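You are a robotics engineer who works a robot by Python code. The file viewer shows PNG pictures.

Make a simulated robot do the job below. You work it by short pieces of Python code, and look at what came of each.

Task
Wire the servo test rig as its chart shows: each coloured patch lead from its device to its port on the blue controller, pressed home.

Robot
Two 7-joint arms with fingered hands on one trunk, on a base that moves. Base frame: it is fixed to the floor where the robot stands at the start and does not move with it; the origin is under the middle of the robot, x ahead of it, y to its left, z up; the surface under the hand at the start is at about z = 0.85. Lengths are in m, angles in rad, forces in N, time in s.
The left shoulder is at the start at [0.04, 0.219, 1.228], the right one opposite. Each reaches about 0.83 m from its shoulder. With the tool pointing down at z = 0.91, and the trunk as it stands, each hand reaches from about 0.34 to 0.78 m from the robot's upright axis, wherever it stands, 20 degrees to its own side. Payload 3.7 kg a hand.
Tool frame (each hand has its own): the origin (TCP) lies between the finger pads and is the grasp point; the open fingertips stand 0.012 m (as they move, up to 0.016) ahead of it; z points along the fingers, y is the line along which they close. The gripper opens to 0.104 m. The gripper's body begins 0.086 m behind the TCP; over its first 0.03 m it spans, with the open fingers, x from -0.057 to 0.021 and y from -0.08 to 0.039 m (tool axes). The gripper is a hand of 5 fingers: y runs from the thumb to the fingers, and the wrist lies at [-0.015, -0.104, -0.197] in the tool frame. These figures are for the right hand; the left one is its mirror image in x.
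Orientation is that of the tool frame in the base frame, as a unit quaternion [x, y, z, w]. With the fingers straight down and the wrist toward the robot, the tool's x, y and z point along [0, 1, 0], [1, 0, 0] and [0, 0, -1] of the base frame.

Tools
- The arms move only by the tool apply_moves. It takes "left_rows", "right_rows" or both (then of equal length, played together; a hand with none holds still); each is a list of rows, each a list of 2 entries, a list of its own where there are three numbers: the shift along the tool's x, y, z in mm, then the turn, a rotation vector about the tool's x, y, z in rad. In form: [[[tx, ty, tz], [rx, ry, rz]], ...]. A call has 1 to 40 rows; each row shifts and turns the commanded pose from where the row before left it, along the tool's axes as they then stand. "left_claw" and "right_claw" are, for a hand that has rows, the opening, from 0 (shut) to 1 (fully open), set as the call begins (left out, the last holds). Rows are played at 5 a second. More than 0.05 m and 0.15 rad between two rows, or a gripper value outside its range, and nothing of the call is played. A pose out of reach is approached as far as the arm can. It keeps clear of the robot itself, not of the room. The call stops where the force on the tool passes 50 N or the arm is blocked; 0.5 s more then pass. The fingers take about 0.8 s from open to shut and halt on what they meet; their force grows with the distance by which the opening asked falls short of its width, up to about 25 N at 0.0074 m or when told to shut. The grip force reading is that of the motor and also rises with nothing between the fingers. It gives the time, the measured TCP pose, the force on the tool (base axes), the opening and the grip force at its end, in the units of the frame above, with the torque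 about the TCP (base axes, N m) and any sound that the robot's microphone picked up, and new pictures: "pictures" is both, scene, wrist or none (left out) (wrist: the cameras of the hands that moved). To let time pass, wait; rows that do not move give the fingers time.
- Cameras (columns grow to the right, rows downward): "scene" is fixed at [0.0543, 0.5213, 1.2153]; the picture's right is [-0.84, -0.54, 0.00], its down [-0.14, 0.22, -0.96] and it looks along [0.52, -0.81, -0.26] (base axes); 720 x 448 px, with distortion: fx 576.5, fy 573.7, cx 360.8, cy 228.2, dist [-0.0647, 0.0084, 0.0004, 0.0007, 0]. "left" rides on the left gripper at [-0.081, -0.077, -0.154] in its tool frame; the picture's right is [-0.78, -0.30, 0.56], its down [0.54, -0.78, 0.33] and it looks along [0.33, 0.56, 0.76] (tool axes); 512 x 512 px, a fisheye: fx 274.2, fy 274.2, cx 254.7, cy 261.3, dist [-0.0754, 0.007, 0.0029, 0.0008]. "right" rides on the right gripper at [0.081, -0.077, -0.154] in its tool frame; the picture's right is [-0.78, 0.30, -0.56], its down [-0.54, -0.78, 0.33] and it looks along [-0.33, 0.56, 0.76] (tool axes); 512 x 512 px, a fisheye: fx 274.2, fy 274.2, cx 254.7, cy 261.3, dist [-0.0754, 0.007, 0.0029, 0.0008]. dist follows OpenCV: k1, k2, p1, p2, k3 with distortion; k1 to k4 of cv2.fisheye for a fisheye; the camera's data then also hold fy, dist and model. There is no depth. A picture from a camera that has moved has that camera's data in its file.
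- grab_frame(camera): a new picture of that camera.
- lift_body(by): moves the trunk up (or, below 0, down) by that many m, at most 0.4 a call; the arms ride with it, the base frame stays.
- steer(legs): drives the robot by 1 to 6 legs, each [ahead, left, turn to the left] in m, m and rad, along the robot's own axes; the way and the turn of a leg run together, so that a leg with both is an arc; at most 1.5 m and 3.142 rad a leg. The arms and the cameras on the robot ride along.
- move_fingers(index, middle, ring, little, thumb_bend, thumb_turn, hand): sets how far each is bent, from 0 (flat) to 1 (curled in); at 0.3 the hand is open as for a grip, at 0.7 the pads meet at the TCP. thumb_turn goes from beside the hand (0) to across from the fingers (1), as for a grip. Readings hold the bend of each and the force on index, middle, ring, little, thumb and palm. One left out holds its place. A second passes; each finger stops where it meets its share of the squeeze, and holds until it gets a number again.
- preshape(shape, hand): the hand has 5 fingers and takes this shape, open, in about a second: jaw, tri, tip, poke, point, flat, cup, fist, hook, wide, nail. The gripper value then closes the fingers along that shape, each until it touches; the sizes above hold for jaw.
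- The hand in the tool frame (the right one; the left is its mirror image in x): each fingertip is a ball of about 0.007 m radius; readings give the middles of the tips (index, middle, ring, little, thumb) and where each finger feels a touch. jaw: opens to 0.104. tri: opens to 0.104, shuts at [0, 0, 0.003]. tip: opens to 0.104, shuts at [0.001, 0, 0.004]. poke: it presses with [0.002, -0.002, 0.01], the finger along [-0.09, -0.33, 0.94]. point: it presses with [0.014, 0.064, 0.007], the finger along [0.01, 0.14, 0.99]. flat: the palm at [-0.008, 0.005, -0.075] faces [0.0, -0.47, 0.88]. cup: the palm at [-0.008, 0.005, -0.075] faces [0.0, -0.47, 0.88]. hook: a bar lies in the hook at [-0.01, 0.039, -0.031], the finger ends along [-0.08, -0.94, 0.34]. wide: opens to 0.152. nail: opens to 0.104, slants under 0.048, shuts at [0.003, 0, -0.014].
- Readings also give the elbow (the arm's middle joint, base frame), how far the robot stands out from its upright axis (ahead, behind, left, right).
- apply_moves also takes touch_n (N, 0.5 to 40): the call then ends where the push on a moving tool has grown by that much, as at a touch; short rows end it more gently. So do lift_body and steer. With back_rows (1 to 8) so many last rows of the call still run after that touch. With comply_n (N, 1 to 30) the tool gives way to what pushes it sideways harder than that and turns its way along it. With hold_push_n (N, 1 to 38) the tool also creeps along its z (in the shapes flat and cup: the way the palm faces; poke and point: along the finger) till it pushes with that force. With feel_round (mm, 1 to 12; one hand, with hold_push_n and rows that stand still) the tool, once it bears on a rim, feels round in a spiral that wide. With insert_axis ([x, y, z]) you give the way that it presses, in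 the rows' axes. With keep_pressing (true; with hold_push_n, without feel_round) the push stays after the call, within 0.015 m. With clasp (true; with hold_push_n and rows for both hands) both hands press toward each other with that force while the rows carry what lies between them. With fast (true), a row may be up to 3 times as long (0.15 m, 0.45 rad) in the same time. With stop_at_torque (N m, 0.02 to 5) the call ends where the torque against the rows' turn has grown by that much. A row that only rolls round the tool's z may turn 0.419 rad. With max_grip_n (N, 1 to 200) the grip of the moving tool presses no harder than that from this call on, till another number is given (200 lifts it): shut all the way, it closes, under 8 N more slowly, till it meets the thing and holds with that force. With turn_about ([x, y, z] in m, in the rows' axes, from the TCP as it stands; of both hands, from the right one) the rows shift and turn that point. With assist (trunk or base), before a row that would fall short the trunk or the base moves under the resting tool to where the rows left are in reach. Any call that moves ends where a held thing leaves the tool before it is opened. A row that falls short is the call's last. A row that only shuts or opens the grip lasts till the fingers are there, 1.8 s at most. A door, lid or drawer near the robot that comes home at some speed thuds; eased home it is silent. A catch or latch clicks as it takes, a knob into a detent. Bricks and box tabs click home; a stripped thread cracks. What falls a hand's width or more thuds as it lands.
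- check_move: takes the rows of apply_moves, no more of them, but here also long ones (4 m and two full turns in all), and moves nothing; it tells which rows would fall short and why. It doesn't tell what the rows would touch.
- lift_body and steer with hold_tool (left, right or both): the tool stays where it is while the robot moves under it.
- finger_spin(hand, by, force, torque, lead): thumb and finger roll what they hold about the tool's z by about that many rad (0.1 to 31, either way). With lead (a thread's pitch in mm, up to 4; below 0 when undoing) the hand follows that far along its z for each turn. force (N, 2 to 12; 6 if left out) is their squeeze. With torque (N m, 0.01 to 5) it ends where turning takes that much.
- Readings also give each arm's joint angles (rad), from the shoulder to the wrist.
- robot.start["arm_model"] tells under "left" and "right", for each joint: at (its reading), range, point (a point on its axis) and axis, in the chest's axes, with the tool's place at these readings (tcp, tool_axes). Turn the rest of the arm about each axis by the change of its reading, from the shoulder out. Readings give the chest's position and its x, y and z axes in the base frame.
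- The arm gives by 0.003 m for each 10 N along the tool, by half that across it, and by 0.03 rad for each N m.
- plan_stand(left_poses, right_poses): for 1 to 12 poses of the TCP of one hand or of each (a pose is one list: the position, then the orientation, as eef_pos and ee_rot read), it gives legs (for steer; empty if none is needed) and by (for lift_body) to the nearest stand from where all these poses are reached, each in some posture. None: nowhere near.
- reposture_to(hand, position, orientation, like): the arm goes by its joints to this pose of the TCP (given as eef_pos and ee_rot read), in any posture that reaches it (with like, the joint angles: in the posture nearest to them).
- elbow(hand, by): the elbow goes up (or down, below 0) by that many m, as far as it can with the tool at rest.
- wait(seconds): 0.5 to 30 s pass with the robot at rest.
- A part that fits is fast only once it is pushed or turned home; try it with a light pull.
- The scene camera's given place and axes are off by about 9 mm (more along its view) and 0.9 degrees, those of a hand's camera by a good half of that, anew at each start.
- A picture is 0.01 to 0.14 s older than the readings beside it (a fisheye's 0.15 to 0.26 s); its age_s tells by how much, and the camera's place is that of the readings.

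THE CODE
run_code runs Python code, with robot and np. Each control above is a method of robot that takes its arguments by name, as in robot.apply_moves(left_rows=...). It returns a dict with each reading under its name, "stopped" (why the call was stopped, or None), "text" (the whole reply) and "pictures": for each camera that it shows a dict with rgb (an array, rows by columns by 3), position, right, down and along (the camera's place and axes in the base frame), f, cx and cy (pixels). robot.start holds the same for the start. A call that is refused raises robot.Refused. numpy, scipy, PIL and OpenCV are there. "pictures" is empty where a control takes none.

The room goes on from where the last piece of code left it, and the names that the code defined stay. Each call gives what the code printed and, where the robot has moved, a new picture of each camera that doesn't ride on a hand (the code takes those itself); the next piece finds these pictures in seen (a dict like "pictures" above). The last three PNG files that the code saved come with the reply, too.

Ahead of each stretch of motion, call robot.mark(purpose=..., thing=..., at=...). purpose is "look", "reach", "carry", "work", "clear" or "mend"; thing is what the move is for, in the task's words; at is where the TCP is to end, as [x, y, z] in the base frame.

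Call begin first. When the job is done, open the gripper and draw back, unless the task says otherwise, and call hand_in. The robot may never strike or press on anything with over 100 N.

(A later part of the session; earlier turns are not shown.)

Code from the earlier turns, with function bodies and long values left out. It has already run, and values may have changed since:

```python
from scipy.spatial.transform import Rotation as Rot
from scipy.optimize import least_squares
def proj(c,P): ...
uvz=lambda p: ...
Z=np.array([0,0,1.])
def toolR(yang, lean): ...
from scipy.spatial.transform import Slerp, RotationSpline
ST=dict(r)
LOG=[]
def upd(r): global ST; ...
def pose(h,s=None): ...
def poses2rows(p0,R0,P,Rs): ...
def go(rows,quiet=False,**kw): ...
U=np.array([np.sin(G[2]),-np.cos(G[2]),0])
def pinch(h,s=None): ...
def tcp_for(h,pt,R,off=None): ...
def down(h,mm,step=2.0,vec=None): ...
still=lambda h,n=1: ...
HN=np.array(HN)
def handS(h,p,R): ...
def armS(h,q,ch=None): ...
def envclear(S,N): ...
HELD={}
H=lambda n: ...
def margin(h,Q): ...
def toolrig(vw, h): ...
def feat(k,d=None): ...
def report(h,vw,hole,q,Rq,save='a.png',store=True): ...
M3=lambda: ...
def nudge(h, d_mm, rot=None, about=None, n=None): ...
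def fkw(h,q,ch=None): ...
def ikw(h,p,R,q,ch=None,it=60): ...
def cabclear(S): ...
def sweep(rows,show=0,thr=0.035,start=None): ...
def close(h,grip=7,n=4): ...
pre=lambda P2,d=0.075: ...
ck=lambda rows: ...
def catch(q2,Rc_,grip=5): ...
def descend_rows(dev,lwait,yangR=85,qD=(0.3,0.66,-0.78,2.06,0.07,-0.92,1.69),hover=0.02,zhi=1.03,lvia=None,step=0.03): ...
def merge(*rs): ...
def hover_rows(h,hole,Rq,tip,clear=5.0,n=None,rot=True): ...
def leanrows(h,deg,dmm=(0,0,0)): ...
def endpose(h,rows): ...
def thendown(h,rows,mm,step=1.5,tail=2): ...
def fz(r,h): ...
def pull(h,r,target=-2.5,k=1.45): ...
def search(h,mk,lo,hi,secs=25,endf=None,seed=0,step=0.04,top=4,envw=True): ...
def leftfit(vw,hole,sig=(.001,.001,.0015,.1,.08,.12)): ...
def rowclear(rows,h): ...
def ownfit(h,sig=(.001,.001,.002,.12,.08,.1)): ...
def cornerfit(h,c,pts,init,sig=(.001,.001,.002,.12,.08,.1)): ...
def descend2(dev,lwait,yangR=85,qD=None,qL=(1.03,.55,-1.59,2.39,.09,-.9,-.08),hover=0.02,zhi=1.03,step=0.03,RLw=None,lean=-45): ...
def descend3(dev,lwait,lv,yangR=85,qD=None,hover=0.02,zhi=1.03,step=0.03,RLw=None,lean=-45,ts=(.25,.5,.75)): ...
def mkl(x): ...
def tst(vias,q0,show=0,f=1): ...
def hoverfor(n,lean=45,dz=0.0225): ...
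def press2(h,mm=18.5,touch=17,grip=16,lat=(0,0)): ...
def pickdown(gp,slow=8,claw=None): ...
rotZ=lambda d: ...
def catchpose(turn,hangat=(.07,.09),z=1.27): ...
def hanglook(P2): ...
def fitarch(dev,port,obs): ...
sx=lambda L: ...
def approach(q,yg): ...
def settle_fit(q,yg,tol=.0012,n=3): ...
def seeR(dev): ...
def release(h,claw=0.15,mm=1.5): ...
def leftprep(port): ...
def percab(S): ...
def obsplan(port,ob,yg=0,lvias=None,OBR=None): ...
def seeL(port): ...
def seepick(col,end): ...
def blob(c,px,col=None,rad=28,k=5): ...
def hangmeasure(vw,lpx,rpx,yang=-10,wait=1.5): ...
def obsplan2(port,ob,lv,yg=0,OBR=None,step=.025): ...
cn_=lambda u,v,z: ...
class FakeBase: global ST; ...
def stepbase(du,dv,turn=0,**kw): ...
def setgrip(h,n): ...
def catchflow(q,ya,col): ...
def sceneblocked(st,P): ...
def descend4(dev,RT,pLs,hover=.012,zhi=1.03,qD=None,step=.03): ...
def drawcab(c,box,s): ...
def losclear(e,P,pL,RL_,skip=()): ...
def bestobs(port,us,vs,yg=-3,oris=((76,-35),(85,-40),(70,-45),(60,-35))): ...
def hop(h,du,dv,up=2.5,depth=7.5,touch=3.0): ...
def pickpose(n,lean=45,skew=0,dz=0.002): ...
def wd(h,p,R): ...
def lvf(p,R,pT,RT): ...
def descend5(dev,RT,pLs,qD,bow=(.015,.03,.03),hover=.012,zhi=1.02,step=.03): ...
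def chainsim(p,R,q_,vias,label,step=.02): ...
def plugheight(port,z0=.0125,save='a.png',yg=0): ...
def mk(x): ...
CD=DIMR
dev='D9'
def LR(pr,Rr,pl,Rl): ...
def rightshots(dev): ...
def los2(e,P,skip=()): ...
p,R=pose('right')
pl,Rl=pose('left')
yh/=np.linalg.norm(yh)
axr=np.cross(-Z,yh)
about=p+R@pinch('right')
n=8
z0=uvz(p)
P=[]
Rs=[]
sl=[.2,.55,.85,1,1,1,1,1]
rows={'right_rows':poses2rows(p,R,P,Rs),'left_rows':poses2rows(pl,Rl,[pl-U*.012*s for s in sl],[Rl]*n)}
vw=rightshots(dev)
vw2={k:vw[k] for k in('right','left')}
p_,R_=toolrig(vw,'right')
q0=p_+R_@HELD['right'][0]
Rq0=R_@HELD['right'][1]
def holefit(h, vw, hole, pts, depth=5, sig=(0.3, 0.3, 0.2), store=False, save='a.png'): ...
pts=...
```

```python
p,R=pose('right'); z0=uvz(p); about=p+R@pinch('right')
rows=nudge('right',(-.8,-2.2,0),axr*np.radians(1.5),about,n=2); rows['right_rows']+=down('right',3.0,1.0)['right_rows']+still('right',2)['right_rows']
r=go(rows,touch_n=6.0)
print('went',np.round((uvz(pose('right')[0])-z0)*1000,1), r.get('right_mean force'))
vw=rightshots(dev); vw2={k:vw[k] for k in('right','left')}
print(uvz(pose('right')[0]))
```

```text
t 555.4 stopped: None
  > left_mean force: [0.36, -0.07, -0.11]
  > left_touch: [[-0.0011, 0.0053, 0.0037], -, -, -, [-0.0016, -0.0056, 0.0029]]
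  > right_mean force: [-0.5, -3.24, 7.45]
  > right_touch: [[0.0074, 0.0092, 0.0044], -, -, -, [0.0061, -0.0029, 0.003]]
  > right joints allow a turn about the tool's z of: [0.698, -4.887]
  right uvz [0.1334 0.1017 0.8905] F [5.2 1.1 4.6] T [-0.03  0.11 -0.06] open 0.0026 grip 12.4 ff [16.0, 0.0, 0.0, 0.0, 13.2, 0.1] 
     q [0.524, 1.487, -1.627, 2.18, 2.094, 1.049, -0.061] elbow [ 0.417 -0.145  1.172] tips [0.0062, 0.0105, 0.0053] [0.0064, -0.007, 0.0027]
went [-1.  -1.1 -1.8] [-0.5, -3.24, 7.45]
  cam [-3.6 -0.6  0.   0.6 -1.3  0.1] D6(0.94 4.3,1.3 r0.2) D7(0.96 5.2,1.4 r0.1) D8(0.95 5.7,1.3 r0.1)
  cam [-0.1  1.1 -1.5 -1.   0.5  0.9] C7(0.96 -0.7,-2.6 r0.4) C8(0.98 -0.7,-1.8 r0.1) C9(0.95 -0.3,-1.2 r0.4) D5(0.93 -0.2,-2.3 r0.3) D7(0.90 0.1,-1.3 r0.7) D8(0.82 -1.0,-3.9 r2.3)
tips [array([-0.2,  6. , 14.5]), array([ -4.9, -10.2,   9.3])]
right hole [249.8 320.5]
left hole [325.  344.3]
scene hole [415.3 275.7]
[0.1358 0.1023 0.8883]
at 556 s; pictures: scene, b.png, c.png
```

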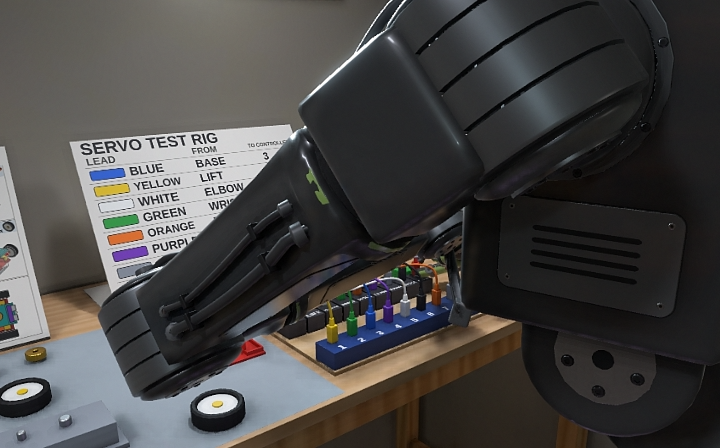

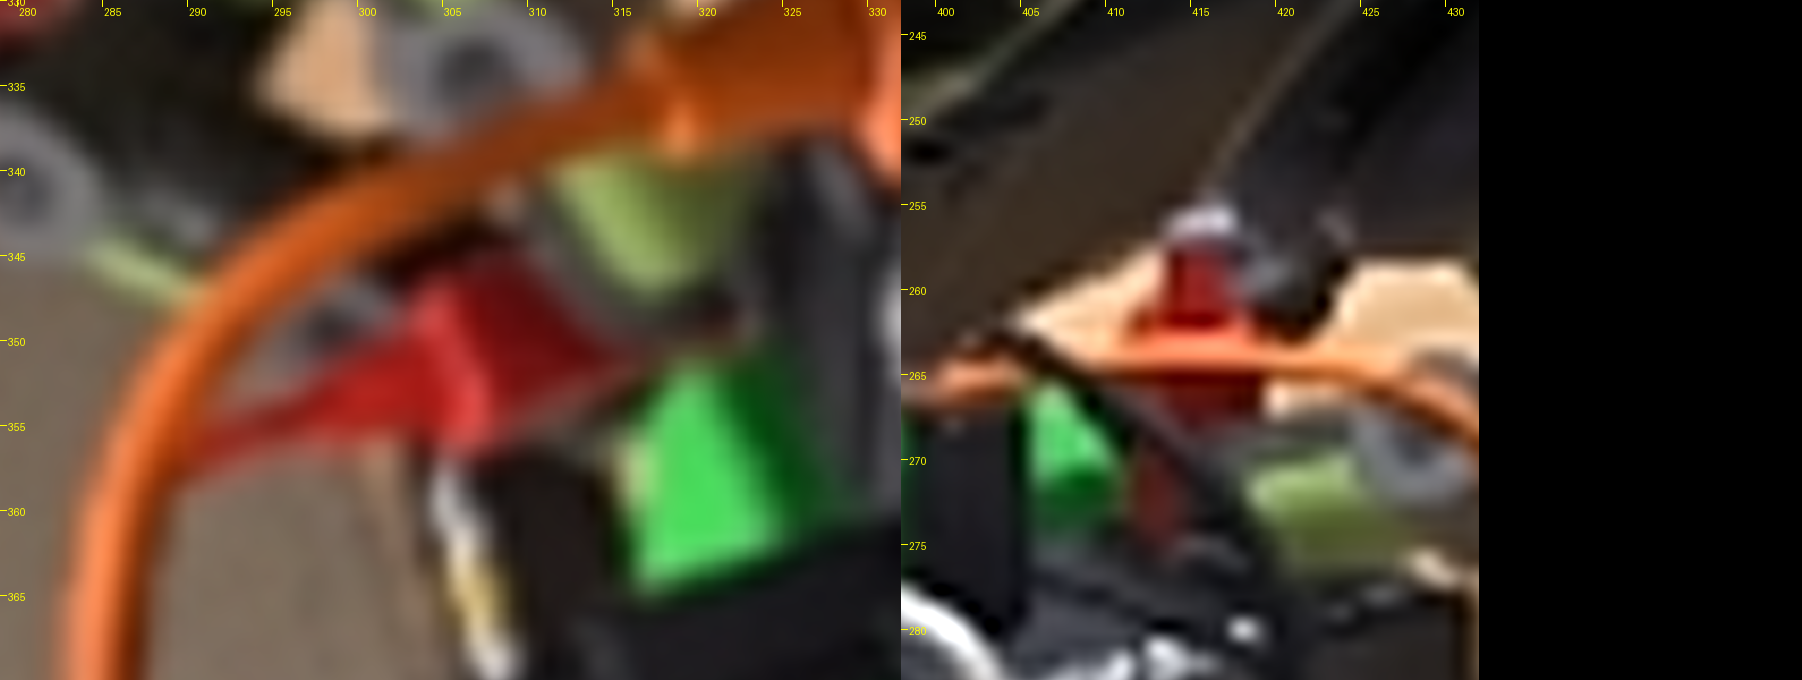

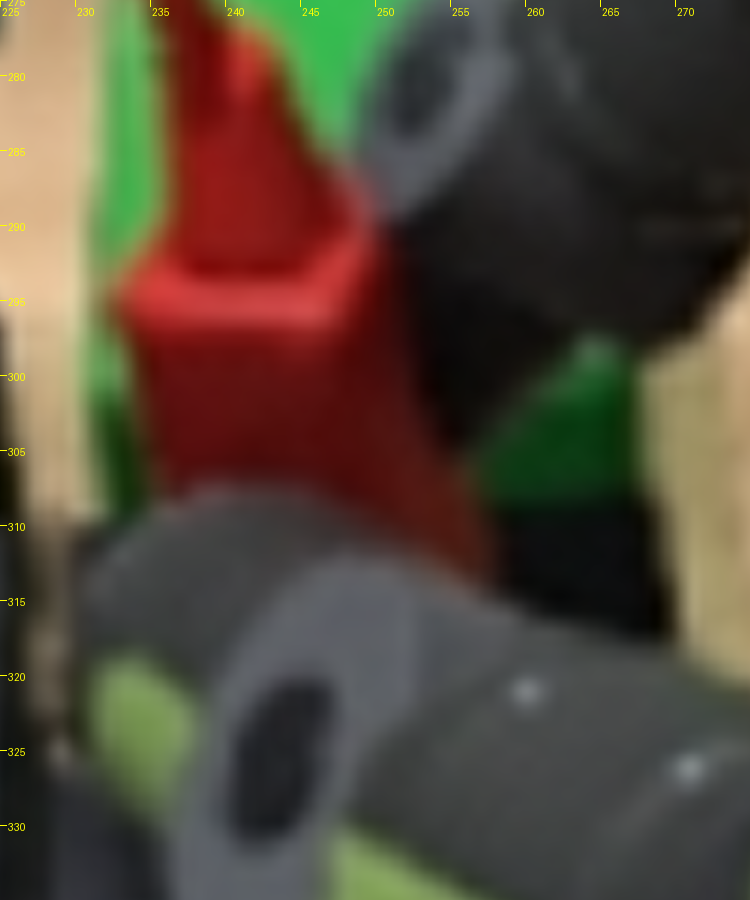

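```python
pts=[('right',(1,-1,-1),(250.3,288),.8),('right',(1,1,-1),(247,296)),('right',(-1,1,-1),(232.3,294.8),.6),('right','boot',(239,279),.6),('right',(1,-1,1),(258,313),1.5),
('left','rear',(305.3,351.8),.5),('left','boot',(296.5,354.5),.7)]
q,Rq,tip=holefit('right',vw2,dev,pts)
print(ST['right_contact_force'],ST['right_torque'],ST['right_fingertips'],ST['right_finger forces'],ST['right_bend'])
p,R=pose('right'); print(np.round(M3()@R,2)); print(np.round(M3(),3))
print([l for l in r['text'].split('\n') if 'heard' in l])
```

```text
depth 6.7 resid [('r', (1, -1, -1), [2.0, -1.6]), ('r', (1, 1, -1), [0.0, 0.2]), ('r', (-1, 1, -1), [-0.6, 0.4]), ('r', 'boot', [0.2, -0.3]), ('r', (1, -1, 1), [-0.0, -0.5]), ('l', 'rear', [-0.3, 0.4]), ('l', 'boot', [1.3, 0.3])]
right axis [ 0.106  0.019 -0.994] | tip-hole mm [ 0.5 -0.  -6.7] | in tool [7.6 4.5 2.7] [-0.75 -0.34  0.56] y [ 0.23 -0.94 -0.27]
[-0.4, -5.3, 4.6] [0.11, 0.0, -0.06] [[0.0062, 0.0105, 0.0053], [-0.0084, -0.0017, -0.0583], [-0.0242, -0.0039, -0.0658], [-0.0374, -0.0057, -0.0714], [0.0064, -0.007, 0.0027]] [16.0, 0.0, 0.0, 0.0, 13.2, 0.1] [0.65, 1.0, 1.0, 1.0, 0.68, 0.98]
[[-0.73  0.35 -0.58]
 [-0.02  0.85  0.53]
 [ 0.68  0.4  -0.62]]
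[[-0.286 -0.958  0.   ]
 [ 0.958 -0.286  0.   ]
 [ 0.     0.     1.   ]]
[]
at 556 s; pictures: a.png
```

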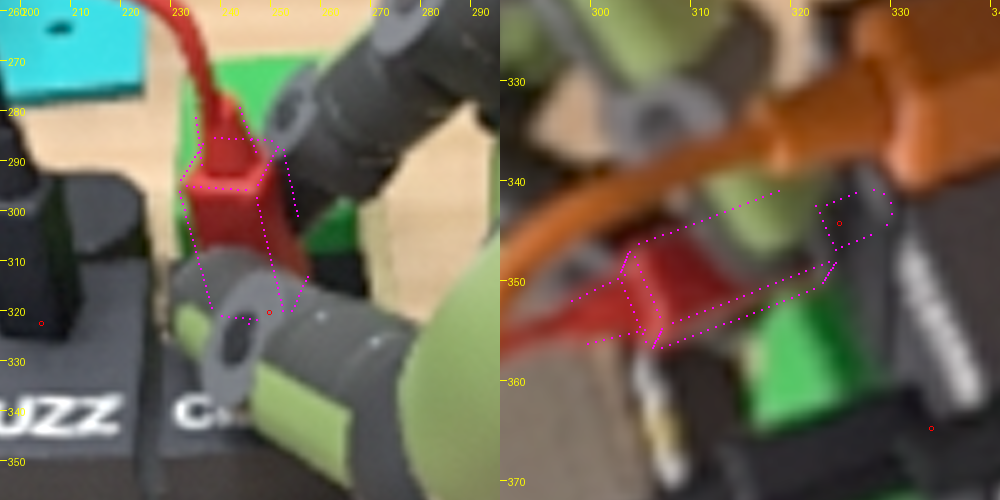

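```python
pl,Rl=pose('left'); p,R=pose('right')
def rolled(yg,ln,ro):
    R_=toolR(yg,ln); y=R_[:,1]; return Rot.from_rotvec(np.cross(-Z,y)*np.radians(ro)).as_matrix()@R_
for yg in(62,70,78):
  for ln in(30,35,40,45,50):
    for ro in(4,):
        R_=rolled(yg,ln,ro); p_=tcp_for('right',H(dev)+Z*.0195,R_,[.0005,-.0005,.0038])
        qq,ok=ikw('right',p_,R_,np.array(ST['right_joint angles'])); S=np.vstack([handS('right',p_,R_),armS('right',qq)]); N=np.r_[HN,['arm']*(len(S)-len(HN))]
        print(yg,ln,ro,ok,np.round(qq,2),'mg %.2f'%margin('right',qq[None]).min(),LR(p_,R_,pl,Rl),sorted(envclear(S,N))[:3],cabclear(S)[:2])
print(np.round(M3()@rolled(70,45,4),2))
```

```text
62 30 4 True [ 0.22  0.07 -0.17  2.04  2.3   1.98 -2.83] mg 0.03 (0.059, 'palm', 'wrist') [(0.011, 'bat', 'index'), (0.012, 'dev', 'thumb'), (0.04, 'table', 'arm')] (-0.0, 'purple')
62 35 4 True [ 0.22 -0.02 -0.14  1.98  2.16  1.92 -2.92] mg 0.08 (0.064, 'wrist', 'wrist') [(0.011, 'bat', 'index'), (0.012, 'dev', 'thumb'), (0.041, 'sonar', 'index')] (-0.0, 'green')
62 40 4 True [ 0.24 -0.   -0.18  1.92  2.11  1.95 -2.93] mg 0.06 (0.07, 'wrist', 'wrist') [(0.011, 'bat', 'index'), (0.012, 'dev', 'thumb'), (0.037, 'sonar', 'index')] (-0.01, 'green')
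62 45 4 True [ 0.26 -0.01 -0.21  1.85  2.05  1.96 -2.95] mg 0.05 (0.077, 'wrist', 'wrist') [(0.011, 'bat', 'index'), (0.012, 'dev', 'thumb'), (0.033, 'sonar', 'index')] (-0.014, 'purple')
62 50 4 False [ 0.28 -0.   -0.24  1.79  2.    1.98 -2.97] mg 0.03 (0.084, 'wrist', 'wrist') [(0.011, 'bat', 'index'), (0.012, 'dev', 'thumb'), (0.026, 'horn', 'cam')] (-0.028, 'purple')
70 30 4 True [ 0.16  0.09 -0.17  2.11  2.37  1.9  -2.91] mg 0.09 (0.041, 'palm', 'wrist') [(0.01, 'bat', 'index'), (0.012, 'dev', 'thumb'), (0.04, 'sonar', 'index')] (-0.013, 'purple')
70 35 4 True [ 0.19  0.13 -0.24  2.06  2.33  1.95 -2.9 ] mg 0.05 (0.046, 'wrist', 'wrist') [(0.01, 'bat', 'index'), (0.012, 'dev', 'thumb'), (0.037, 'sonar', 'index')] (-0.007, 'purple')
70 40 4 True [ 0.2   0.1  -0.26  2.    2.24  1.95 -2.94] mg 0.06 (0.049, 'wrist', 'wrist') [(0.01, 'bat', 'index'), (0.012, 'dev', 'thumb'), (0.034, 'sonar', 'index')] (-0.007, 'purple')
70 45 4 True [ 0.22  0.09 -0.29  1.94  2.17  1.96 -2.97] mg 0.03 (0.053, 'wrist', 'wrist') [(0.01, 'bat', 'index'), (0.012, 'dev', 'thumb'), (0.029, 'sonar', 'index')] (-0.011, 'purple')
70 50 4 False [ 0.23  0.11 -0.34  1.88  2.13  1.98 -2.97] mg 0.03 (0.059, 'wrist', 'wrist') [(0.01, 'bat', 'index'), (0.012, 'dev', 'thumb'), (0.025, 'sonar', 'index')] (-0.024, 'purple')
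78 30 4 True [ 0.16  0.32 -0.3   2.18  2.62  1.96 -2.79] mg 0.05 (0.025, 'palm', 'wrist') [(0.01, 'bat', 'index'), (0.012, 'dev', 'thumb'), (0.036, 'sonar', 'index')] (-0.018, 'purple')
78 35 4 True [ 0.16  0.25 -0.3   2.14  2.48  1.94 -2.88] mg 0.07 (0.027, 'palm', 'wrist') [(0.01, 'bat', 'index'), (0.012, 'dev', 'thumb'), (0.034, 'sonar', 'index')] (-0.004, 'purple')
78 40 4 True [ 0.18  0.26 -0.36  2.09  2.42  1.97 -2.9 ] mg 0.04 (0.029, 'wrist', 'wrist') [(0.01, 'bat', 'index'), (0.012, 'dev', 'thumb'), (0.03, 'sonar', 'index')] (0.0, 'orange')
78 45 4 True [ 0.19  0.23 -0.39  2.03  2.32  1.97 -2.95] mg 0.04 (0.031, 'wrist', 'wrist') [(0.01, 'bat', 'index'), (0.012, 'dev', 'thumb'), (0.027, 'sonar', 'index')] (-0.008, 'orange')
78 50 4 False [ 0.21  0.22 -0.43  1.98  2.25  1.98 -2.97] mg 0.03 (0.034, 'wrist', 'wrist') [(0.01, 'bat', 'index'), (0.012, 'dev', 'thumb'), (0.022, 'sonar', 'index')] (-0.019, 'black')
[[-0.65  0.34  0.68]
 [ 0.29  0.94 -0.2 ]
 [-0.71  0.07 -0.71]]
at 556 s; pictures: none, as the robot has not moved
```

```python
for yg in(55,62,70,78):
  for ln in(-25,-30,-35,-40,-45):
    for ro in(4,):
        R_=rolled(yg,ln,ro); p_=tcp_for('right',H(dev)+Z*.0195,R_,[.0005,-.0005,.0038])
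        qq,ok=ikw('right',p_,R_,np.array(ST['right_joint angles'])); S=np.vstack([handS('right',p_,R_),armS('right',qq)]); N=np.r_[HN,['arm']*(len(S)-len(HN))]
        print(yg,ln,ro,ok,np.round(qq,2),'mg %.2f'%margin('right',qq[None]).min(),LR(p_,R_,pl,Rl),sorted(envclear(S,N))[:3],cabclear(S)[:2], 'elb',np.round(uvz(fkw('right',qq)[2][3]),2))
```

```text
55 -25 4 False [ 1.57  1.43 -2.54  2.4   2.83  1.23 -0.39] mg 0.03 (0.015, 'little', 'wrist') [(0.011, 'bat', 'index'), (0.012, 'dev', 'thumb'), (0.042, 'table', 'thumb')] (0.02, 'black') elb [ 0.4  -0.12  1.2 ]
55 -30 4 False [ 1.6   1.45 -2.54  2.39  2.83  1.18 -0.35] mg 0.03 (0.021, 'little', 'wrist') [(0.011, 'bat', 'index'), (0.012, 'dev', 'thumb'), (0.042, 'table', 'thumb')] (0.02, 'black') elb [ 0.41 -0.12  1.2 ]
55 -35 4 False [ 1.62  1.46 -2.54  2.38  2.83  1.13 -0.31] mg 0.03 (0.028, 'little', 'wrist') [(0.011, 'bat', 'index'), (0.012, 'dev', 'thumb'), (0.042, 'table', 'thumb')] (0.02, 'black') elb [ 0.41 -0.12  1.2 ]
55 -40 4 False [ 1.65  1.49 -2.54  2.37  2.83  1.07 -0.28] mg 0.03 (0.037, 'little', 'wrist') [(0.01, 'bat', 'index'), (0.012, 'dev', 'thumb'), (0.042, 'table', 'thumb')] (0.02, 'black') elb [ 0.41 -0.13  1.2 ]
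55 -45 4 True [ 0.64  1.54 -1.52  2.35  2.75  1.   -0.25] mg 0.11 (0.045, 'ring', 'wrist') [(0.01, 'bat', 'index'), (0.012, 'dev', 'thumb'), (0.039, 'wall', 'arm')] (0.02, 'black') elb [ 0.42 -0.15  1.19]
62 -25 4 False [ 1.61  1.47 -2.54  2.38  2.83  1.1  -0.49] mg 0.03 (0.03, 'little', 'wrist') [(0.01, 'bat', 'index'), (0.012, 'dev', 'thumb'), (0.042, 'table', 'thumb')] (0.021, 'black') elb [ 0.41 -0.13  1.2 ]
62 -30 4 False [ 1.64  1.5  -2.54  2.36  2.83  1.02 -0.46] mg 0.03 (0.038, 'little', 'wrist') [(0.01, 'bat', 'index'), (0.012, 'dev', 'thumb'), (0.042, 'table', 'thumb')] (0.021, 'black') elb [ 0.41 -0.13  1.2 ]
62 -35 4 True [-0.91  2.09 -0.12  2.36  2.83  1.04  0.07] mg 0.03 (0.047, 'little', 'wrist') [(0.01, 'bat', 'index'), (0.012, 'dev', 'thumb'), (0.042, 'table', 'thumb')] (0.021, 'black') elb [ 0.35 -0.05  1.29]
62 -40 4 False [ 0.02  1.59 -0.85  2.34  2.83  0.86 -0.39] mg 0.03 (0.055, 'little', 'cam') [(0.01, 'bat', 'index'), (0.012, 'dev', 'thumb'), (0.036, 'wall', 'arm')] (0.021, 'black') elb [ 0.42 -0.15  1.2 ]
62 -45 4 True [ 0.64  1.59 -1.52  2.31  2.68  0.81 -0.23] mg 0.18 (0.056, 'little', 'cam') [(0.01, 'bat', 'index'), (0.012, 'dev', 'thumb'), (0.035, 'wall', 'arm')] (0.021, 'black') elb [ 0.42 -0.16  1.2 ]
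70 -25 4 False [-0.93  2.54 -0.26  2.35  2.83  1.02  0.34] mg 0.03 (0.049, 'little', 'wrist') [(0.01, 'bat', 'index'), (0.012, 'dev', 'thumb'), (0.042, 'table', 'thumb')] (0.022, 'black') elb [0.24 0.01 1.35]
70 -30 4 True [-0.81  2.11 -0.18  2.34  2.83  0.9  -0.04] mg 0.03 (0.058, 'little', 'wrist') [(0.01, 'bat', 'index'), (0.012, 'dev', 'thumb'), (0.042, 'table', 'thumb')] (0.022, 'black') elb [ 0.35 -0.05  1.31]
70 -35 4 True [-0.62  1.79 -0.25  2.31  2.83  0.77 -0.31] mg 0.03 (0.06, 'little', 'cam') [(0.01, 'bat', 'index'), (0.012, 'dev', 'thumb'), (0.042, 'table', 'thumb')] (0.022, 'black') elb [ 0.4  -0.12  1.25]
70 -40 4 True [ 0.66  1.63 -1.47  2.28  2.8   0.64 -0.43] mg 0.06 (0.063, 'little', 'cam') [(0.01, 'bat', 'index'), (0.012, 'dev', 'thumb'), (0.033, 'wall', 'arm')] (0.022, 'black') elb [ 0.42 -0.16  1.21]
70 -45 4 True [ 0.65  1.63 -1.51  2.24  2.58  0.6  -0.19] mg 0.27 (0.068, 'little', 'cam') [(0.01, 'bat', 'index'), (0.012, 'dev', 'thumb'), (0.032, 'wall', 'arm')] (0.022, 'black') elb [ 0.42 -0.17  1.21]
78 -25 4 True [-0.75  2.15 -0.21  2.31  2.83  0.77 -0.15] mg 0.03 (0.06, 'little', 'cam') [(0.01, 'bat', 'index'), (0.012, 'dev', 'thumb'), (0.042, 'table', 'thumb')] (0.024, 'black') elb [ 0.34 -0.06  1.32]
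78 -30 4 True [-0.61  1.9  -0.27  2.28  2.83  0.66 -0.34] mg 0.03 (0.063, 'little', 'cam') [(0.01, 'bat', 'index'), (0.012, 'dev', 'thumb'), (0.042, 'table', 'thumb')] (0.024, 'black') elb [ 0.39 -0.1   1.28]
78 -35 4 True [-0.2   1.71 -0.61  2.25  2.83  0.54 -0.47] mg 0.03 (0.067, 'little', 'cam') [(0.01, 'bat', 'index'), (0.012, 'dev', 'thumb'), (0.04, 'wall', 'arm')] (0.024, 'black') elb [ 0.42 -0.15  1.24]
78 -40 4 True [ 0.65  1.65 -1.44  2.21  2.72  0.44 -0.41] mg 0.14 (0.073, 'little', 'cam') [(0.01, 'bat', 'index'), (0.012, 'dev', 'thumb'), (0.032, 'wall', 'arm')] (0.024, 'black') elb [ 0.43 -0.17  1.22]
78 -45 4 True [ 0.65  1.65 -1.49  2.17  2.41  0.41 -0.08] mg 0.35 (0.081, 'little', 'cam') [(0.01, 'bat', 'index'), (0.012, 'dev', 'thumb'), (0.031, 'wall', 'arm')] (0.024, 'black') elb [ 0.43 -0.17  1.22]
at 556 s; pictures: none, as the robot has not moved
```

```python
print(type(LOG),len(LOG)); e=LOG[-1]; print(type(e), list(e.keys())[:8] if isinstance(e,dict) else e)
for e in LOG:
    if not isinstance(e,dict): continue
    for h in('left','right'):
        F=e.get(h+'_mean force') or e.get(h+'_contact_force')
        if F is None: continue
        hd=[l for l in e.get('text','').split('\n') if l.startswith('heard')]
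        if F[2]>7:
            R_=Rot.from_quat(e[h+'_ee_rot']).as_matrix(); t=np.array(e[h+'_fingertips'])*1000
            print('%.0f'%e['time'],h[0],'u %.3f'%uvz(np.array(e[h+'_eef_pos']))[0],'z %.4f'%e[h+'_eef_pos'][2],'Frig',np.round(M3()@F,1),'Ftool',np.round(R_.T@F,1),'xz %.2f yz %.2f'%(R_[2,0],R_[2,1]),'idx',t[0],'th',t[4],'ff',e[h+'_finger forces'][0],e[h+'_finger forces'][4],'SNAP' if hd else '')
```

```text
<class 'list'> 236
<class 'dict'> ['stopped', 'text', 'time', 'left_eef_pos', 'left_ee_rot', 'left_contact_force', 'left_mean force', 'left_torque']
45 r u -0.122 z 0.8978 Frig [-0.   0.4  7.9] Ftool [ 5.5  1.1 -5.6] xz 0.69 yz 0.08 idx [1.3 9.2 4.2] th [  2.3 -10.1   1.8] ff 25.9 24.2 
47 r u -0.122 z 0.8925 Frig [-1.2  2.2 10.4] Ftool [ 8.   2.9 -6.4] xz 0.69 yz 0.09 idx [0.9 9.2 3.2] th [  2.3 -10.1   1.8] ff 22.3 19.5 SNAP
66 l u -0.063 z 0.8913 Frig [-0.1 -0.8 12.4] Ftool [ 8.7  4.8 -7.5] xz 0.74 yz 0.39 idx [-0.1  8.3  4.6] th [ 7.7 -9.6  1.9] ff 16.2 16.7 SNAP
111 r u -0.089 z 0.8928 Frig [ 1.3  0.4 14.1] Ftool [  9.2   0.5 -10.8] xz 0.72 yz 0.00 idx [ 2.4 10.3  4.4] th [ 1.1 -9.6  3.1] ff 20.0 20.2 SNAP
121 r u -0.089 z 0.9025 Frig [ 0.7 -0.   7. ] Ftool [ 4.6  0.1 -5.4] xz 0.72 yz 0.00 idx [0.8 7.6 4.7] th [ 0.6 -9.5  2.1] ff 18.6 19.3 
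126 r u -0.089 z 0.8936 Frig [-0.4 -2.4 14. ] Ftool [10.3 -2.3 -9.5] xz 0.72 yz 0.01 idx [1.1 8.1 2.7] th [ 2.2 -9.1  3.4] ff 18.5 21.7 SNAP
140 l u -0.128 z 0.8948 Frig [-1.  -2.2 12.2] Ftool [ 8.6 -0.4 -9. ] xz 0.81 yz 0.05 idx [-1.1 10.3  3.4] th [  0.9 -11.    2.4] ff 15.9 16.7 SNAP
182 r u -0.058 z 0.8913 Frig [ 0.4 -0.2 14. ] Ftool [  9.5   0.3 -10.3] xz 0.70 yz 0.03 idx [ 1.  10.6  2.7] th [ 2.1 -9.   2.3] ff 20.0 19.9 SNAP
197 l u 0.003 z 0.8950 Frig [-2.6  0.4 14.6] Ftool [12.5 -1.6 -7.8] xz 0.83 yz 0.07 idx [-2.1  8.   4.7] th [  1.2 -11.    2.6] ff 14.6 17.7 SNAP
238 r u -0.025 z 0.8916 Frig [-0.5 -0.5 14.7] Ftool [10.9 -0.7 -9.9] xz 0.72 yz -0.01 idx [1.1 9.7 2.6] th [  1.9 -10.2   2.3] ff 19.2 20.6 SNAP
250 l u -0.092 z 0.8943 Frig [-2.2 -0.5 13.6] Ftool [11.  -0.8 -8.2] xz 0.82 yz 0.10 idx [-2.5  7.   3.9] th [  0.2 -12.8   3.5] ff 14.8 18.1 SNAP
290 r u 0.007 z 0.8955 Frig [ 2.6 -1.4 13.8] Ftool [  8.6  -0.7 -11.1] xz 0.75 yz 0.01 idx [ 1.7 10.2  3. ] th [ 1.9 -8.8  2.2] ff 17.3 18.4 SNAP
308 l u 0.066 z 0.8961 Frig [ 1.6  0.4 11. ] Ftool [ 9.6  2.3 -5.2] xz 0.86 yz 0.07 idx [-2.3  8.8  3.9] th [  1.3 -11.3   2.8] ff 16.7 15.4 SNAP
353 r u 0.039 z 0.8934 Frig [-0.4 -1.4 11.4] Ftool [ 8.1 -1.4 -8. ] xz 0.72 yz 0.00 idx [ 2.  10.1  3.6] th [ 2.  -9.5  2.1] ff 19.1 20.2 SNAP
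369 l u -0.034 z 0.8930 Frig [-0.6 -0.5 13. ] Ftool [10.8  0.1 -7.3] xz 0.85 yz 0.05 idx [-0.6  9.4  4.3] th [ 0.7 -9.8  2.6] ff 16.3 16.9 SNAP
410 r u 0.070 z 0.8966 Frig [ 2.1 -0.6  9.8] Ftool [ 5.7  0.  -8.3] xz 0.73 yz -0.02 idx [2.  9.9 3.4] th [ 2.3 -9.1  3.2] ff 20.9 21.0 SNAP
422 l u 0.095 z 0.8966 Frig [-1.9 -2.3  9.9] Ftool [ 6.5 -1.3 -7.9] xz 0.80 yz 0.03 idx [-1.  11.2  4.5] th [ 1.  -9.   2.9] ff 14.8 17.1 SNAP
464 r u 0.103 z 0.8918 Frig [ 1.3  0.1 10.8] Ftool [ 9.1  0.6 -6. ] xz 0.89 yz 0.01 idx [1.7 7.6 4.8] th [  3.2 -10.5   2.4] ff 20.7 20.7 SNAP
491 l u 0.032 z 0.8994 Frig [-0.2  0.1 10.4] Ftool [ 8.3  1.9 -6.1] xz 0.78 yz 0.20 idx [-0.8  8.8  5.6] th [  2.7 -10.2   1.7] ff 16.2 16.7 SNAP
503 l u 0.033 z 0.8969 Frig [-1.2 -1.3 14.7] Ftool [11.   1.7 -9.8] xz 0.78 yz 0.20 idx [-1.6  9.6  4.6] th [ 2.9 -8.8  1.9] ff 17.1 18.5 SNAP
554 r u 0.135 z 0.8920 Frig [1.3 0.1 7.7] Ftool [ 4.3  3.5 -5.5] xz 0.68 yz 0.38 idx [1.1 9.8 5. ] th [ 7.3 -5.7  0.7] ff 12.3 12.0 
555 r u 0.133 z 0.8905 Frig [3.2 0.4 7.4] Ftool [ 2.7  4.5 -6.3] xz 0.68 yz 0.40 idx [ 6.2 10.5  5.3] th [ 6.4 -7.   2.7] ff 16.0 13.2
at 556 s; pictures: none, as the robot has not moved
```

```python
p,R=pose('right'); p_,R_=toolrig(vw,'right'); print('arm vs cam',np.round(M3()@(p_-p)*1000,1))
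Rn=rolled(70,-45,2.5); corr=(p-p_)*0.5
pn=tcp_for('right',H(dev)+Z*.0178,Rn,[.0008,-.0005,.0036])+corr
c0=p+R@np.array([.0008,-.0005,.0036]); c1=pn+Rn@np.array([.0008,-.0005,.0036]); print('pinch pt',np.round(M3()@(c0-H(dev))*1000,1),np.round(M3()@(c1-H(dev))*1000,1))
sl=Slerp([0,1],Rot.from_matrix([R,Rn])); ss=[.04,.25,.52,.78,.94,1]; sp=[.3,.6,.8,.92,1,1]
Rs=[sl(s).as_matrix() for s in ss]; P=[c0+(c1-c0)*np.array(t)-R_@np.array([.0008,-.0005,.0036]) for R_,t in zip(Rs,sp)]
rows={'right_rows':poses2rows(p,R,P,Rs)}
for a,b in zip(P,Rs): print([np.round(M3()@(a+b@np.array(t)-H(dev)-corr)*1000,1) for t in([.001,.0165,.0045],[.0005,-.0175,.003])])
st=sweep(rows); print(ck(rows))
```

```text
arm vs cam [-3.8  0.5  0.8]
pinch pt [ 4.7 -4.6  6.7] [ 1.9 -0.2 17.4]
[array([ 7.2, 11.9, 16.4]), array([ -3.4, -17.9,   4. ])]
[array([ 6.4, 13.7, 18.4]), array([ -4.3, -17. ,   8.4])]
[array([ 5.8, 15. , 18.9]), array([ -4.8, -16.6,  12.2])]
[array([ 5.4, 15.8, 18.6]), array([ -5.1, -16.4,  15. ])]
[array([ 5.1, 16.2, 18.4]), array([ -5.2, -16.2,  16.9])]
[array([ 5.1, 16.2, 18. ]), array([ -5.2, -16.2,  17.3])]
  rows 6 near: [(-0.001, 'r:dev', 'thumb', 0), (0.008, 'r:bat', 'index', 0), (0.024, 'r:lead', 'black', 'thumb', 3), (0.026, 'LR', 'ring/cam', 0), (0.029, 'r:table', 'thumb', 0), (0.032, 'r:wall', 'arm', 4)]
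  end right [ 0.65  1.64 -1.5   2.23  2.6   0.57 -0.19] elbow [ 0.42 -0.17  1.21] min margin 0.26
every row is in reach
at 556 s; pictures: scene
```

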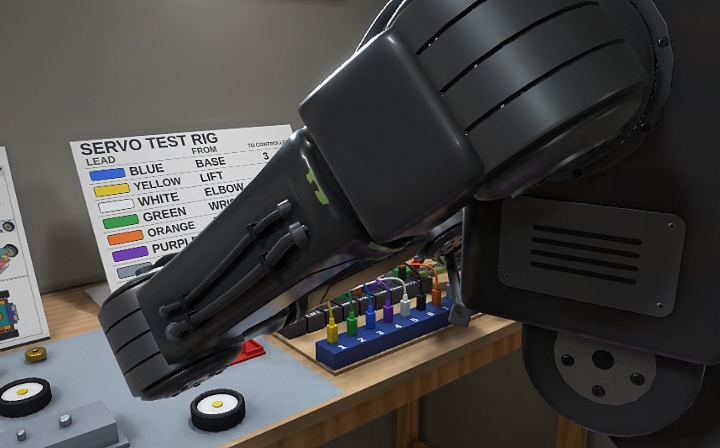

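```python
extra=M3().T@np.array([.9,1.8,3.0])/1000
P2=[a+extra*s for a,s in zip(P,[.8,1,1,1,1,1])]
rows={'right_rows':poses2rows(p,R,P2,Rs)}
robot.mark(purpose='mend',thing='red patch lead plug at CELLS',at=[float(x) for x in pn])
r=go(rows,right_claw=0.19)
vw=rightshots(dev); vw2={k:vw[k] for k in('right','left')}
print(uvz(pose('right')[0]),uvz(pn))
```

```text
t 557.3 stopped: None
  > left_touch: [[-0.0001, 0.0043, 0.0045], -, -, -, [-0.0009, -0.0069, 0.0033]]
  > right joints allow a turn about the tool's z of: [0.0, -5.76]
  right uvz [0.1314 0.1076 0.9004] F [-1.2 -0.5  0.1] T [-0.01 -0.02 -0.02] open 0.0209 grip 0.1 ff [0.0, 0.1, 0.1, 0.0, 0.0, 0.0] 
     q [0.639, 1.63, -1.485, 2.244, 2.613, 0.585, -0.213] elbow [ 0.426 -0.167  1.212] tips [-0.0001, 0.0168, 0.0049] [0.0006, -0.0189, 0.0029]
Traceback (most recent call last):
  File "code301", line 4, in rightshots
    vw=views(H(dev))
  File "code55", line 63, in views
    def views(near,which=('right','left','scene'),n=2): return tie(plainviews(which,n),near)
                                                                   ~~~~~~~~~~^^^^^^^^^
  File "code53", line 5, in plainviews
    c=look(h,n+(h=='scene'),settle if i==0 else 0); f=dict(c); f['caps']=capsfor(h); f['name']=h; f['unfit']=c; out[h]=f
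  File "code21", line 4, in look
    c0=avg(h,n); c=corr(c0,EE[h]); c['raw']=c0
                   ~~~~^^^^^^^^^^
TypeError: 'numpy.ndarray' object is not callable
at 557 s; pictures: scene
```

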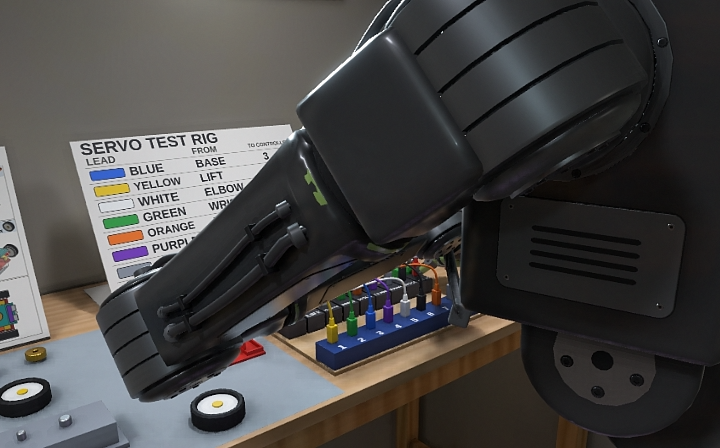

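```python
import linecache,ast
defs={}
for k,v in list(linecache.cache.items()):
    if not k.startswith('code') or len(v)<3: continue
    src=''.join(v[2])
    try: tr=ast.parse(src)
    except Exception: continue
    for nd in tr.body:
        if isinstance(nd,ast.FunctionDef): defs.setdefault(nd.name,[]).append((k,ast.get_source_segment(src,nd)))
        elif isinstance(nd,ast.Assign) and isinstance(nd.value,ast.Lambda) and isinstance(nd.targets[0],ast.Name): defs.setdefault(nd.targets[0].id,[]).append((k,ast.get_source_segment(src,nd)))
print(len(defs),[(k,[a[0] for a in v]) for k,v in defs.items() if not callable(globals().get(k))])
print(defs.get('corr'))
```

```text
191 [('corr', ['code5']), ('res', ['code5']), ('pl', ['code9'])]
[('code5', "def corr(c,e):\n    R=camR(c); R=Rot.from_matrix(R).as_matrix(); R2=R@Rot.from_rotvec(e[3:]).as_matrix()\n    d=dict(c); d['position']=c['position']+R@e[:3]; d['right'],d['down'],d['along']=R2.T\n    return d")]
at 557 s; pictures: none, as the robot has not moved
```

```python
exec(defs['corr'][0][1])
vw=rightshots(dev); vw2={k:vw[k] for k in('right','left')}
print(uvz(pose('right')[0]),uvz(pn))
```

```text
cam [-2.9  0.   1.1 -0.1  0.3  0.9] C7(0.94 4.1,2.1 r0.4) D5(0.93 1.8,0.8 r0.2) D6(0.95 2.3,0.7 r0.3) D7(0.96 3.2,0.7 r0.1) D8(0.95 3.7,0.7 r0.1)
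  cam [-0.2 -1.3  0.5  2.3 -0.2  0.3] C7(0.96 0.5,2.3 r0.2) C8(0.98 0.5,2.5 r0.2) C9(0.97 0.3,2.2 r0.1) D5(0.92 0.3,1.7 r0.1) D7(0.92 0.8,2.7 r1.0) D8(0.82 -0.5,-0.4 r2.3)
tips [array([ 3.4, 16.3, 17.3]), array([ -7.8, -17.7,  17.4])]
right hole [257.2 327.6]
left hole [324.8 344.7]
scene hole [415.3 275.7]
[0.132  0.1067 0.9002] [0.1332 0.1074 0.8991]
at 557 s; pictures: b.png, c.png
```

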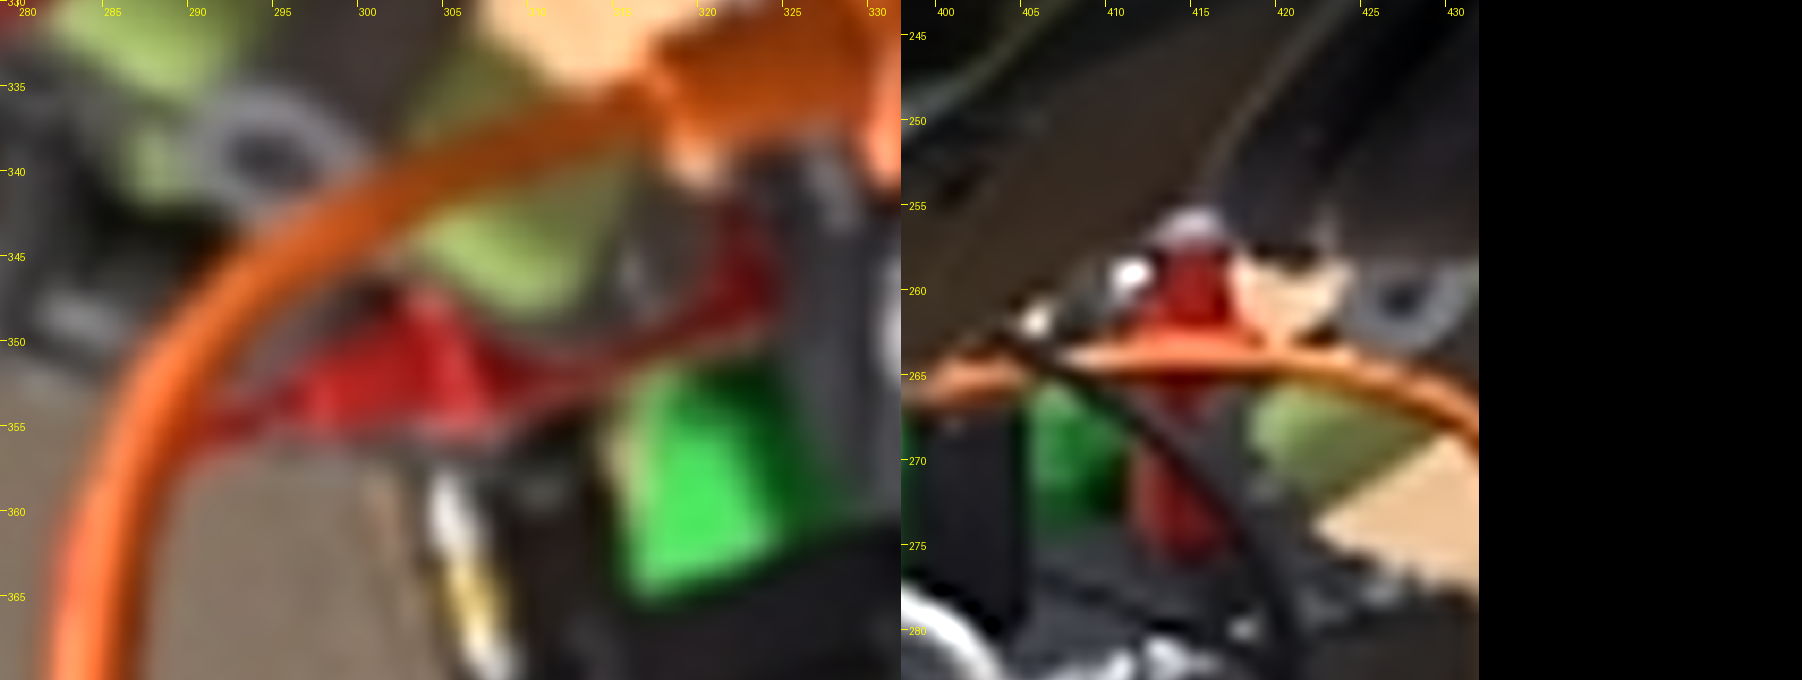

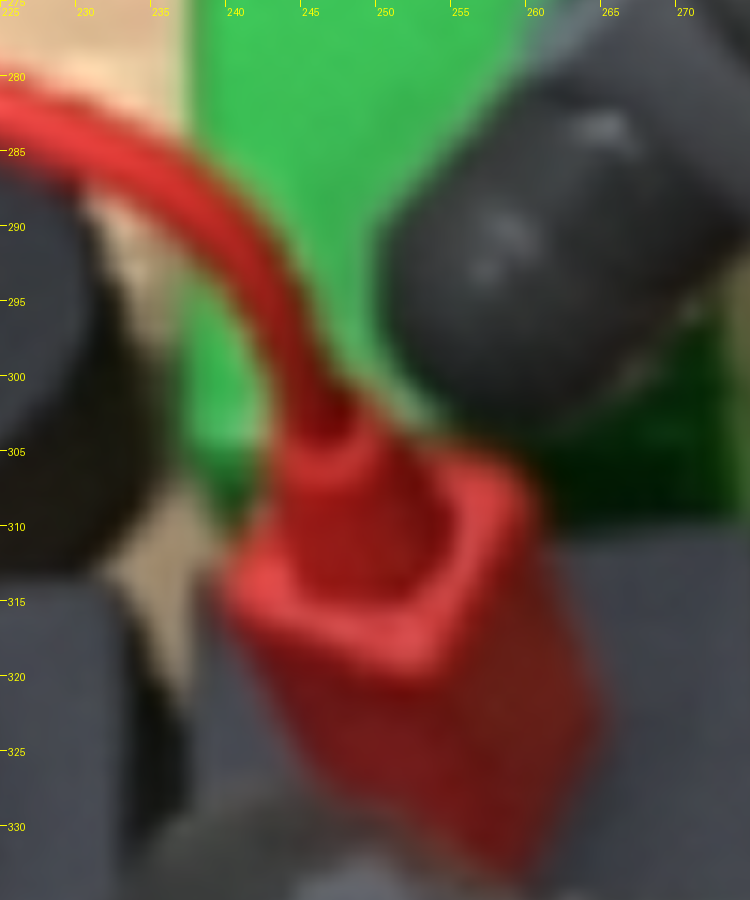

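```python
p_,R_=toolrig(vw,'right'); HELD['right']=(R_.T@(H(dev)+Z*.015-p_),R_.T@Rq)
pts=[('right',(1,-1,-1),(260.3,307)),('right',(1,1,-1),(253,319.7)),('right',(-1,1,-1),(239.8,314.8),.6),('right','boot',(246.5,303.3),.6),('right',(1,-1,1),(265.5,322.5),.6),('right',(1,1,1),(258.7,334),.8),
('left','rear',(305.5,351),.5),('left','boot',(296.7,353.3),.7)]
q,Rq,tip=holefit('right',vw2,dev,pts)
print('plug y rig',np.round(M3()@Rq[:,1],2),'yaw %.1f'%(np.degrees(np.arctan2(*(M3()@-Rq[:,1])[[1,0]]))),'centre',np.round(M3()@(q-H(dev))*1000,1))
print('pinch pt',np.round(M3()@(p_+R_@np.array([.0008,-.0005,.0036])-H(dev))*1000,1),np.round(M3()@R_,2))
```

```text
depth 7.5 resid [('r', (1, -1, -1), [0.2, -0.2]), ('r', (1, 1, -1), [0.1, 0.3]), ('r', (-1, 1, -1), [-0.9, -0.1]), ('r', 'boot', [0.2, 0.1]), ('r', (1, -1, 1), [0.2, -0.1]), ('r', (1, 1, 1), [0.4, 0.6]), ('l', 'rear', [-0.5, 0.5]), ('l', 'boot', [1.1, 0.4])]
right axis [ 0.046  0.018 -0.999] | tip-hole mm [-0.   0.1 -7.5] | in tool [-2.8 -0.4  5.6] [-0.73 -0.02  0.68] y [ 0.12 -0.99  0.11]
plug y rig [-0.49 -0.87 -0.04] yaw 60.9 centre [-1.  -0.2 14. ]
pinch pt [-2.2 -0.1 18. ] [[-0.68  0.34 -0.65]
 [ 0.2   0.94  0.27]
 [ 0.71  0.05 -0.71]]
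at 557 s; pictures: a.png
```

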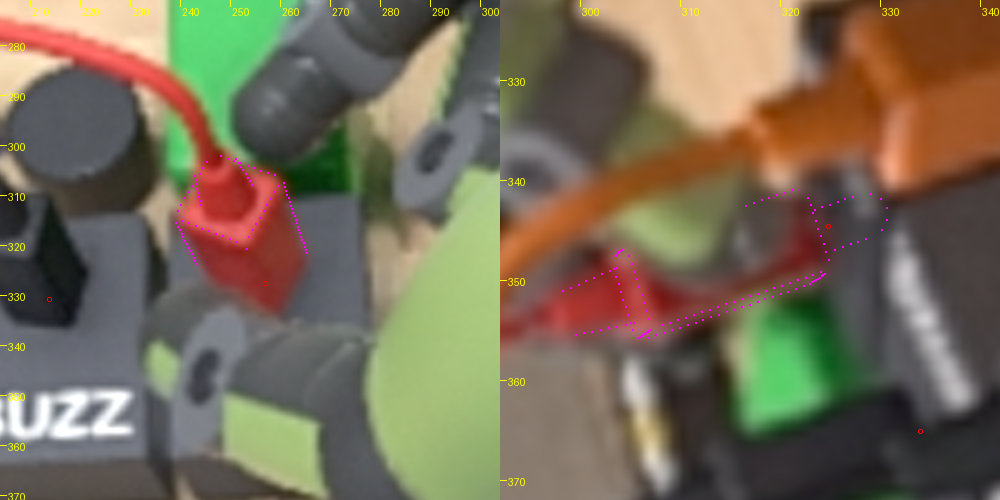

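```python
p,R=pose('right'); about=p+R@np.array([.0008,-.0005,.0036])
rows=nudge('right',(1.8,0,-1.0),Z*np.radians(-7.5),about,n=3)
st=sweep(rows); print(ck(rows))
r=go(rows,quiet=True)
r=close('right',10,4)
vw=rightshots(dev); vw2={k:vw[k] for k in('right','left')}
print(uvz(pose('right')[0]),ST['right_contact_force'])
```

```text
rows 3 near: [(0.008, 'r:bat', 'index', 2), (0.01, 'r:dev', 'thumb', 0), (0.023, 'r:lead', 'black', 'thumb', 0), (0.032, 'r:wall', 'arm', 0)]
  end right [ 0.62  1.6  -1.5   2.29  2.68  0.77 -0.22] elbow [ 0.42 -0.16  1.21] min margin 0.18
every row is in reach
right open 0.0069 ff [8.7, 0.0, 0.0, 0.1, 9.5, 0.0] tips [0.0011, 0.0092, 0.004] [0.0003, -0.0119, 0.0023] F [-0.17, 0.14, 0.16] ['right_touch: [[0.0011, 0.0045, 0.0038], -, -, -, [0.0003, -0.0064, 0.0038]]']
  cam [-1.  -0.6  1.1  1.1 -0.2 -0.1] D5(0.91 0.3,1.4 r0.3) D6(0.95 0.3,1.6 r0.4) D7(0.96 1.3,1.7 r0.3) D8(0.94 1.3,1.7 r0.1)
  cam [-0.2 -1.5  0.4  2.2  0.   0.1] C7(0.96 0.5,2.5 r0.2) C8(0.98 0.4,2.6 r0.2) C9(0.97 0.3,2.4 r0.1) D5(0.92 0.2,1.8 r0.1) D7(0.92 0.6,2.6 r0.8) D8(0.84 -0.9,-0.7 r2.8)
tips [array([ 3.9,  9.3, 17.5]), array([ -4.1, -10.3,  17.2])]
right hole [254.2 327.9]
left hole [324.7 344.6]
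scene hole [415.3 275.7]
[0.1319 0.1062 0.899 ] [-0.4, 0.4, -0.2]
at 560 s; pictures: scene, b.png, c.png
```

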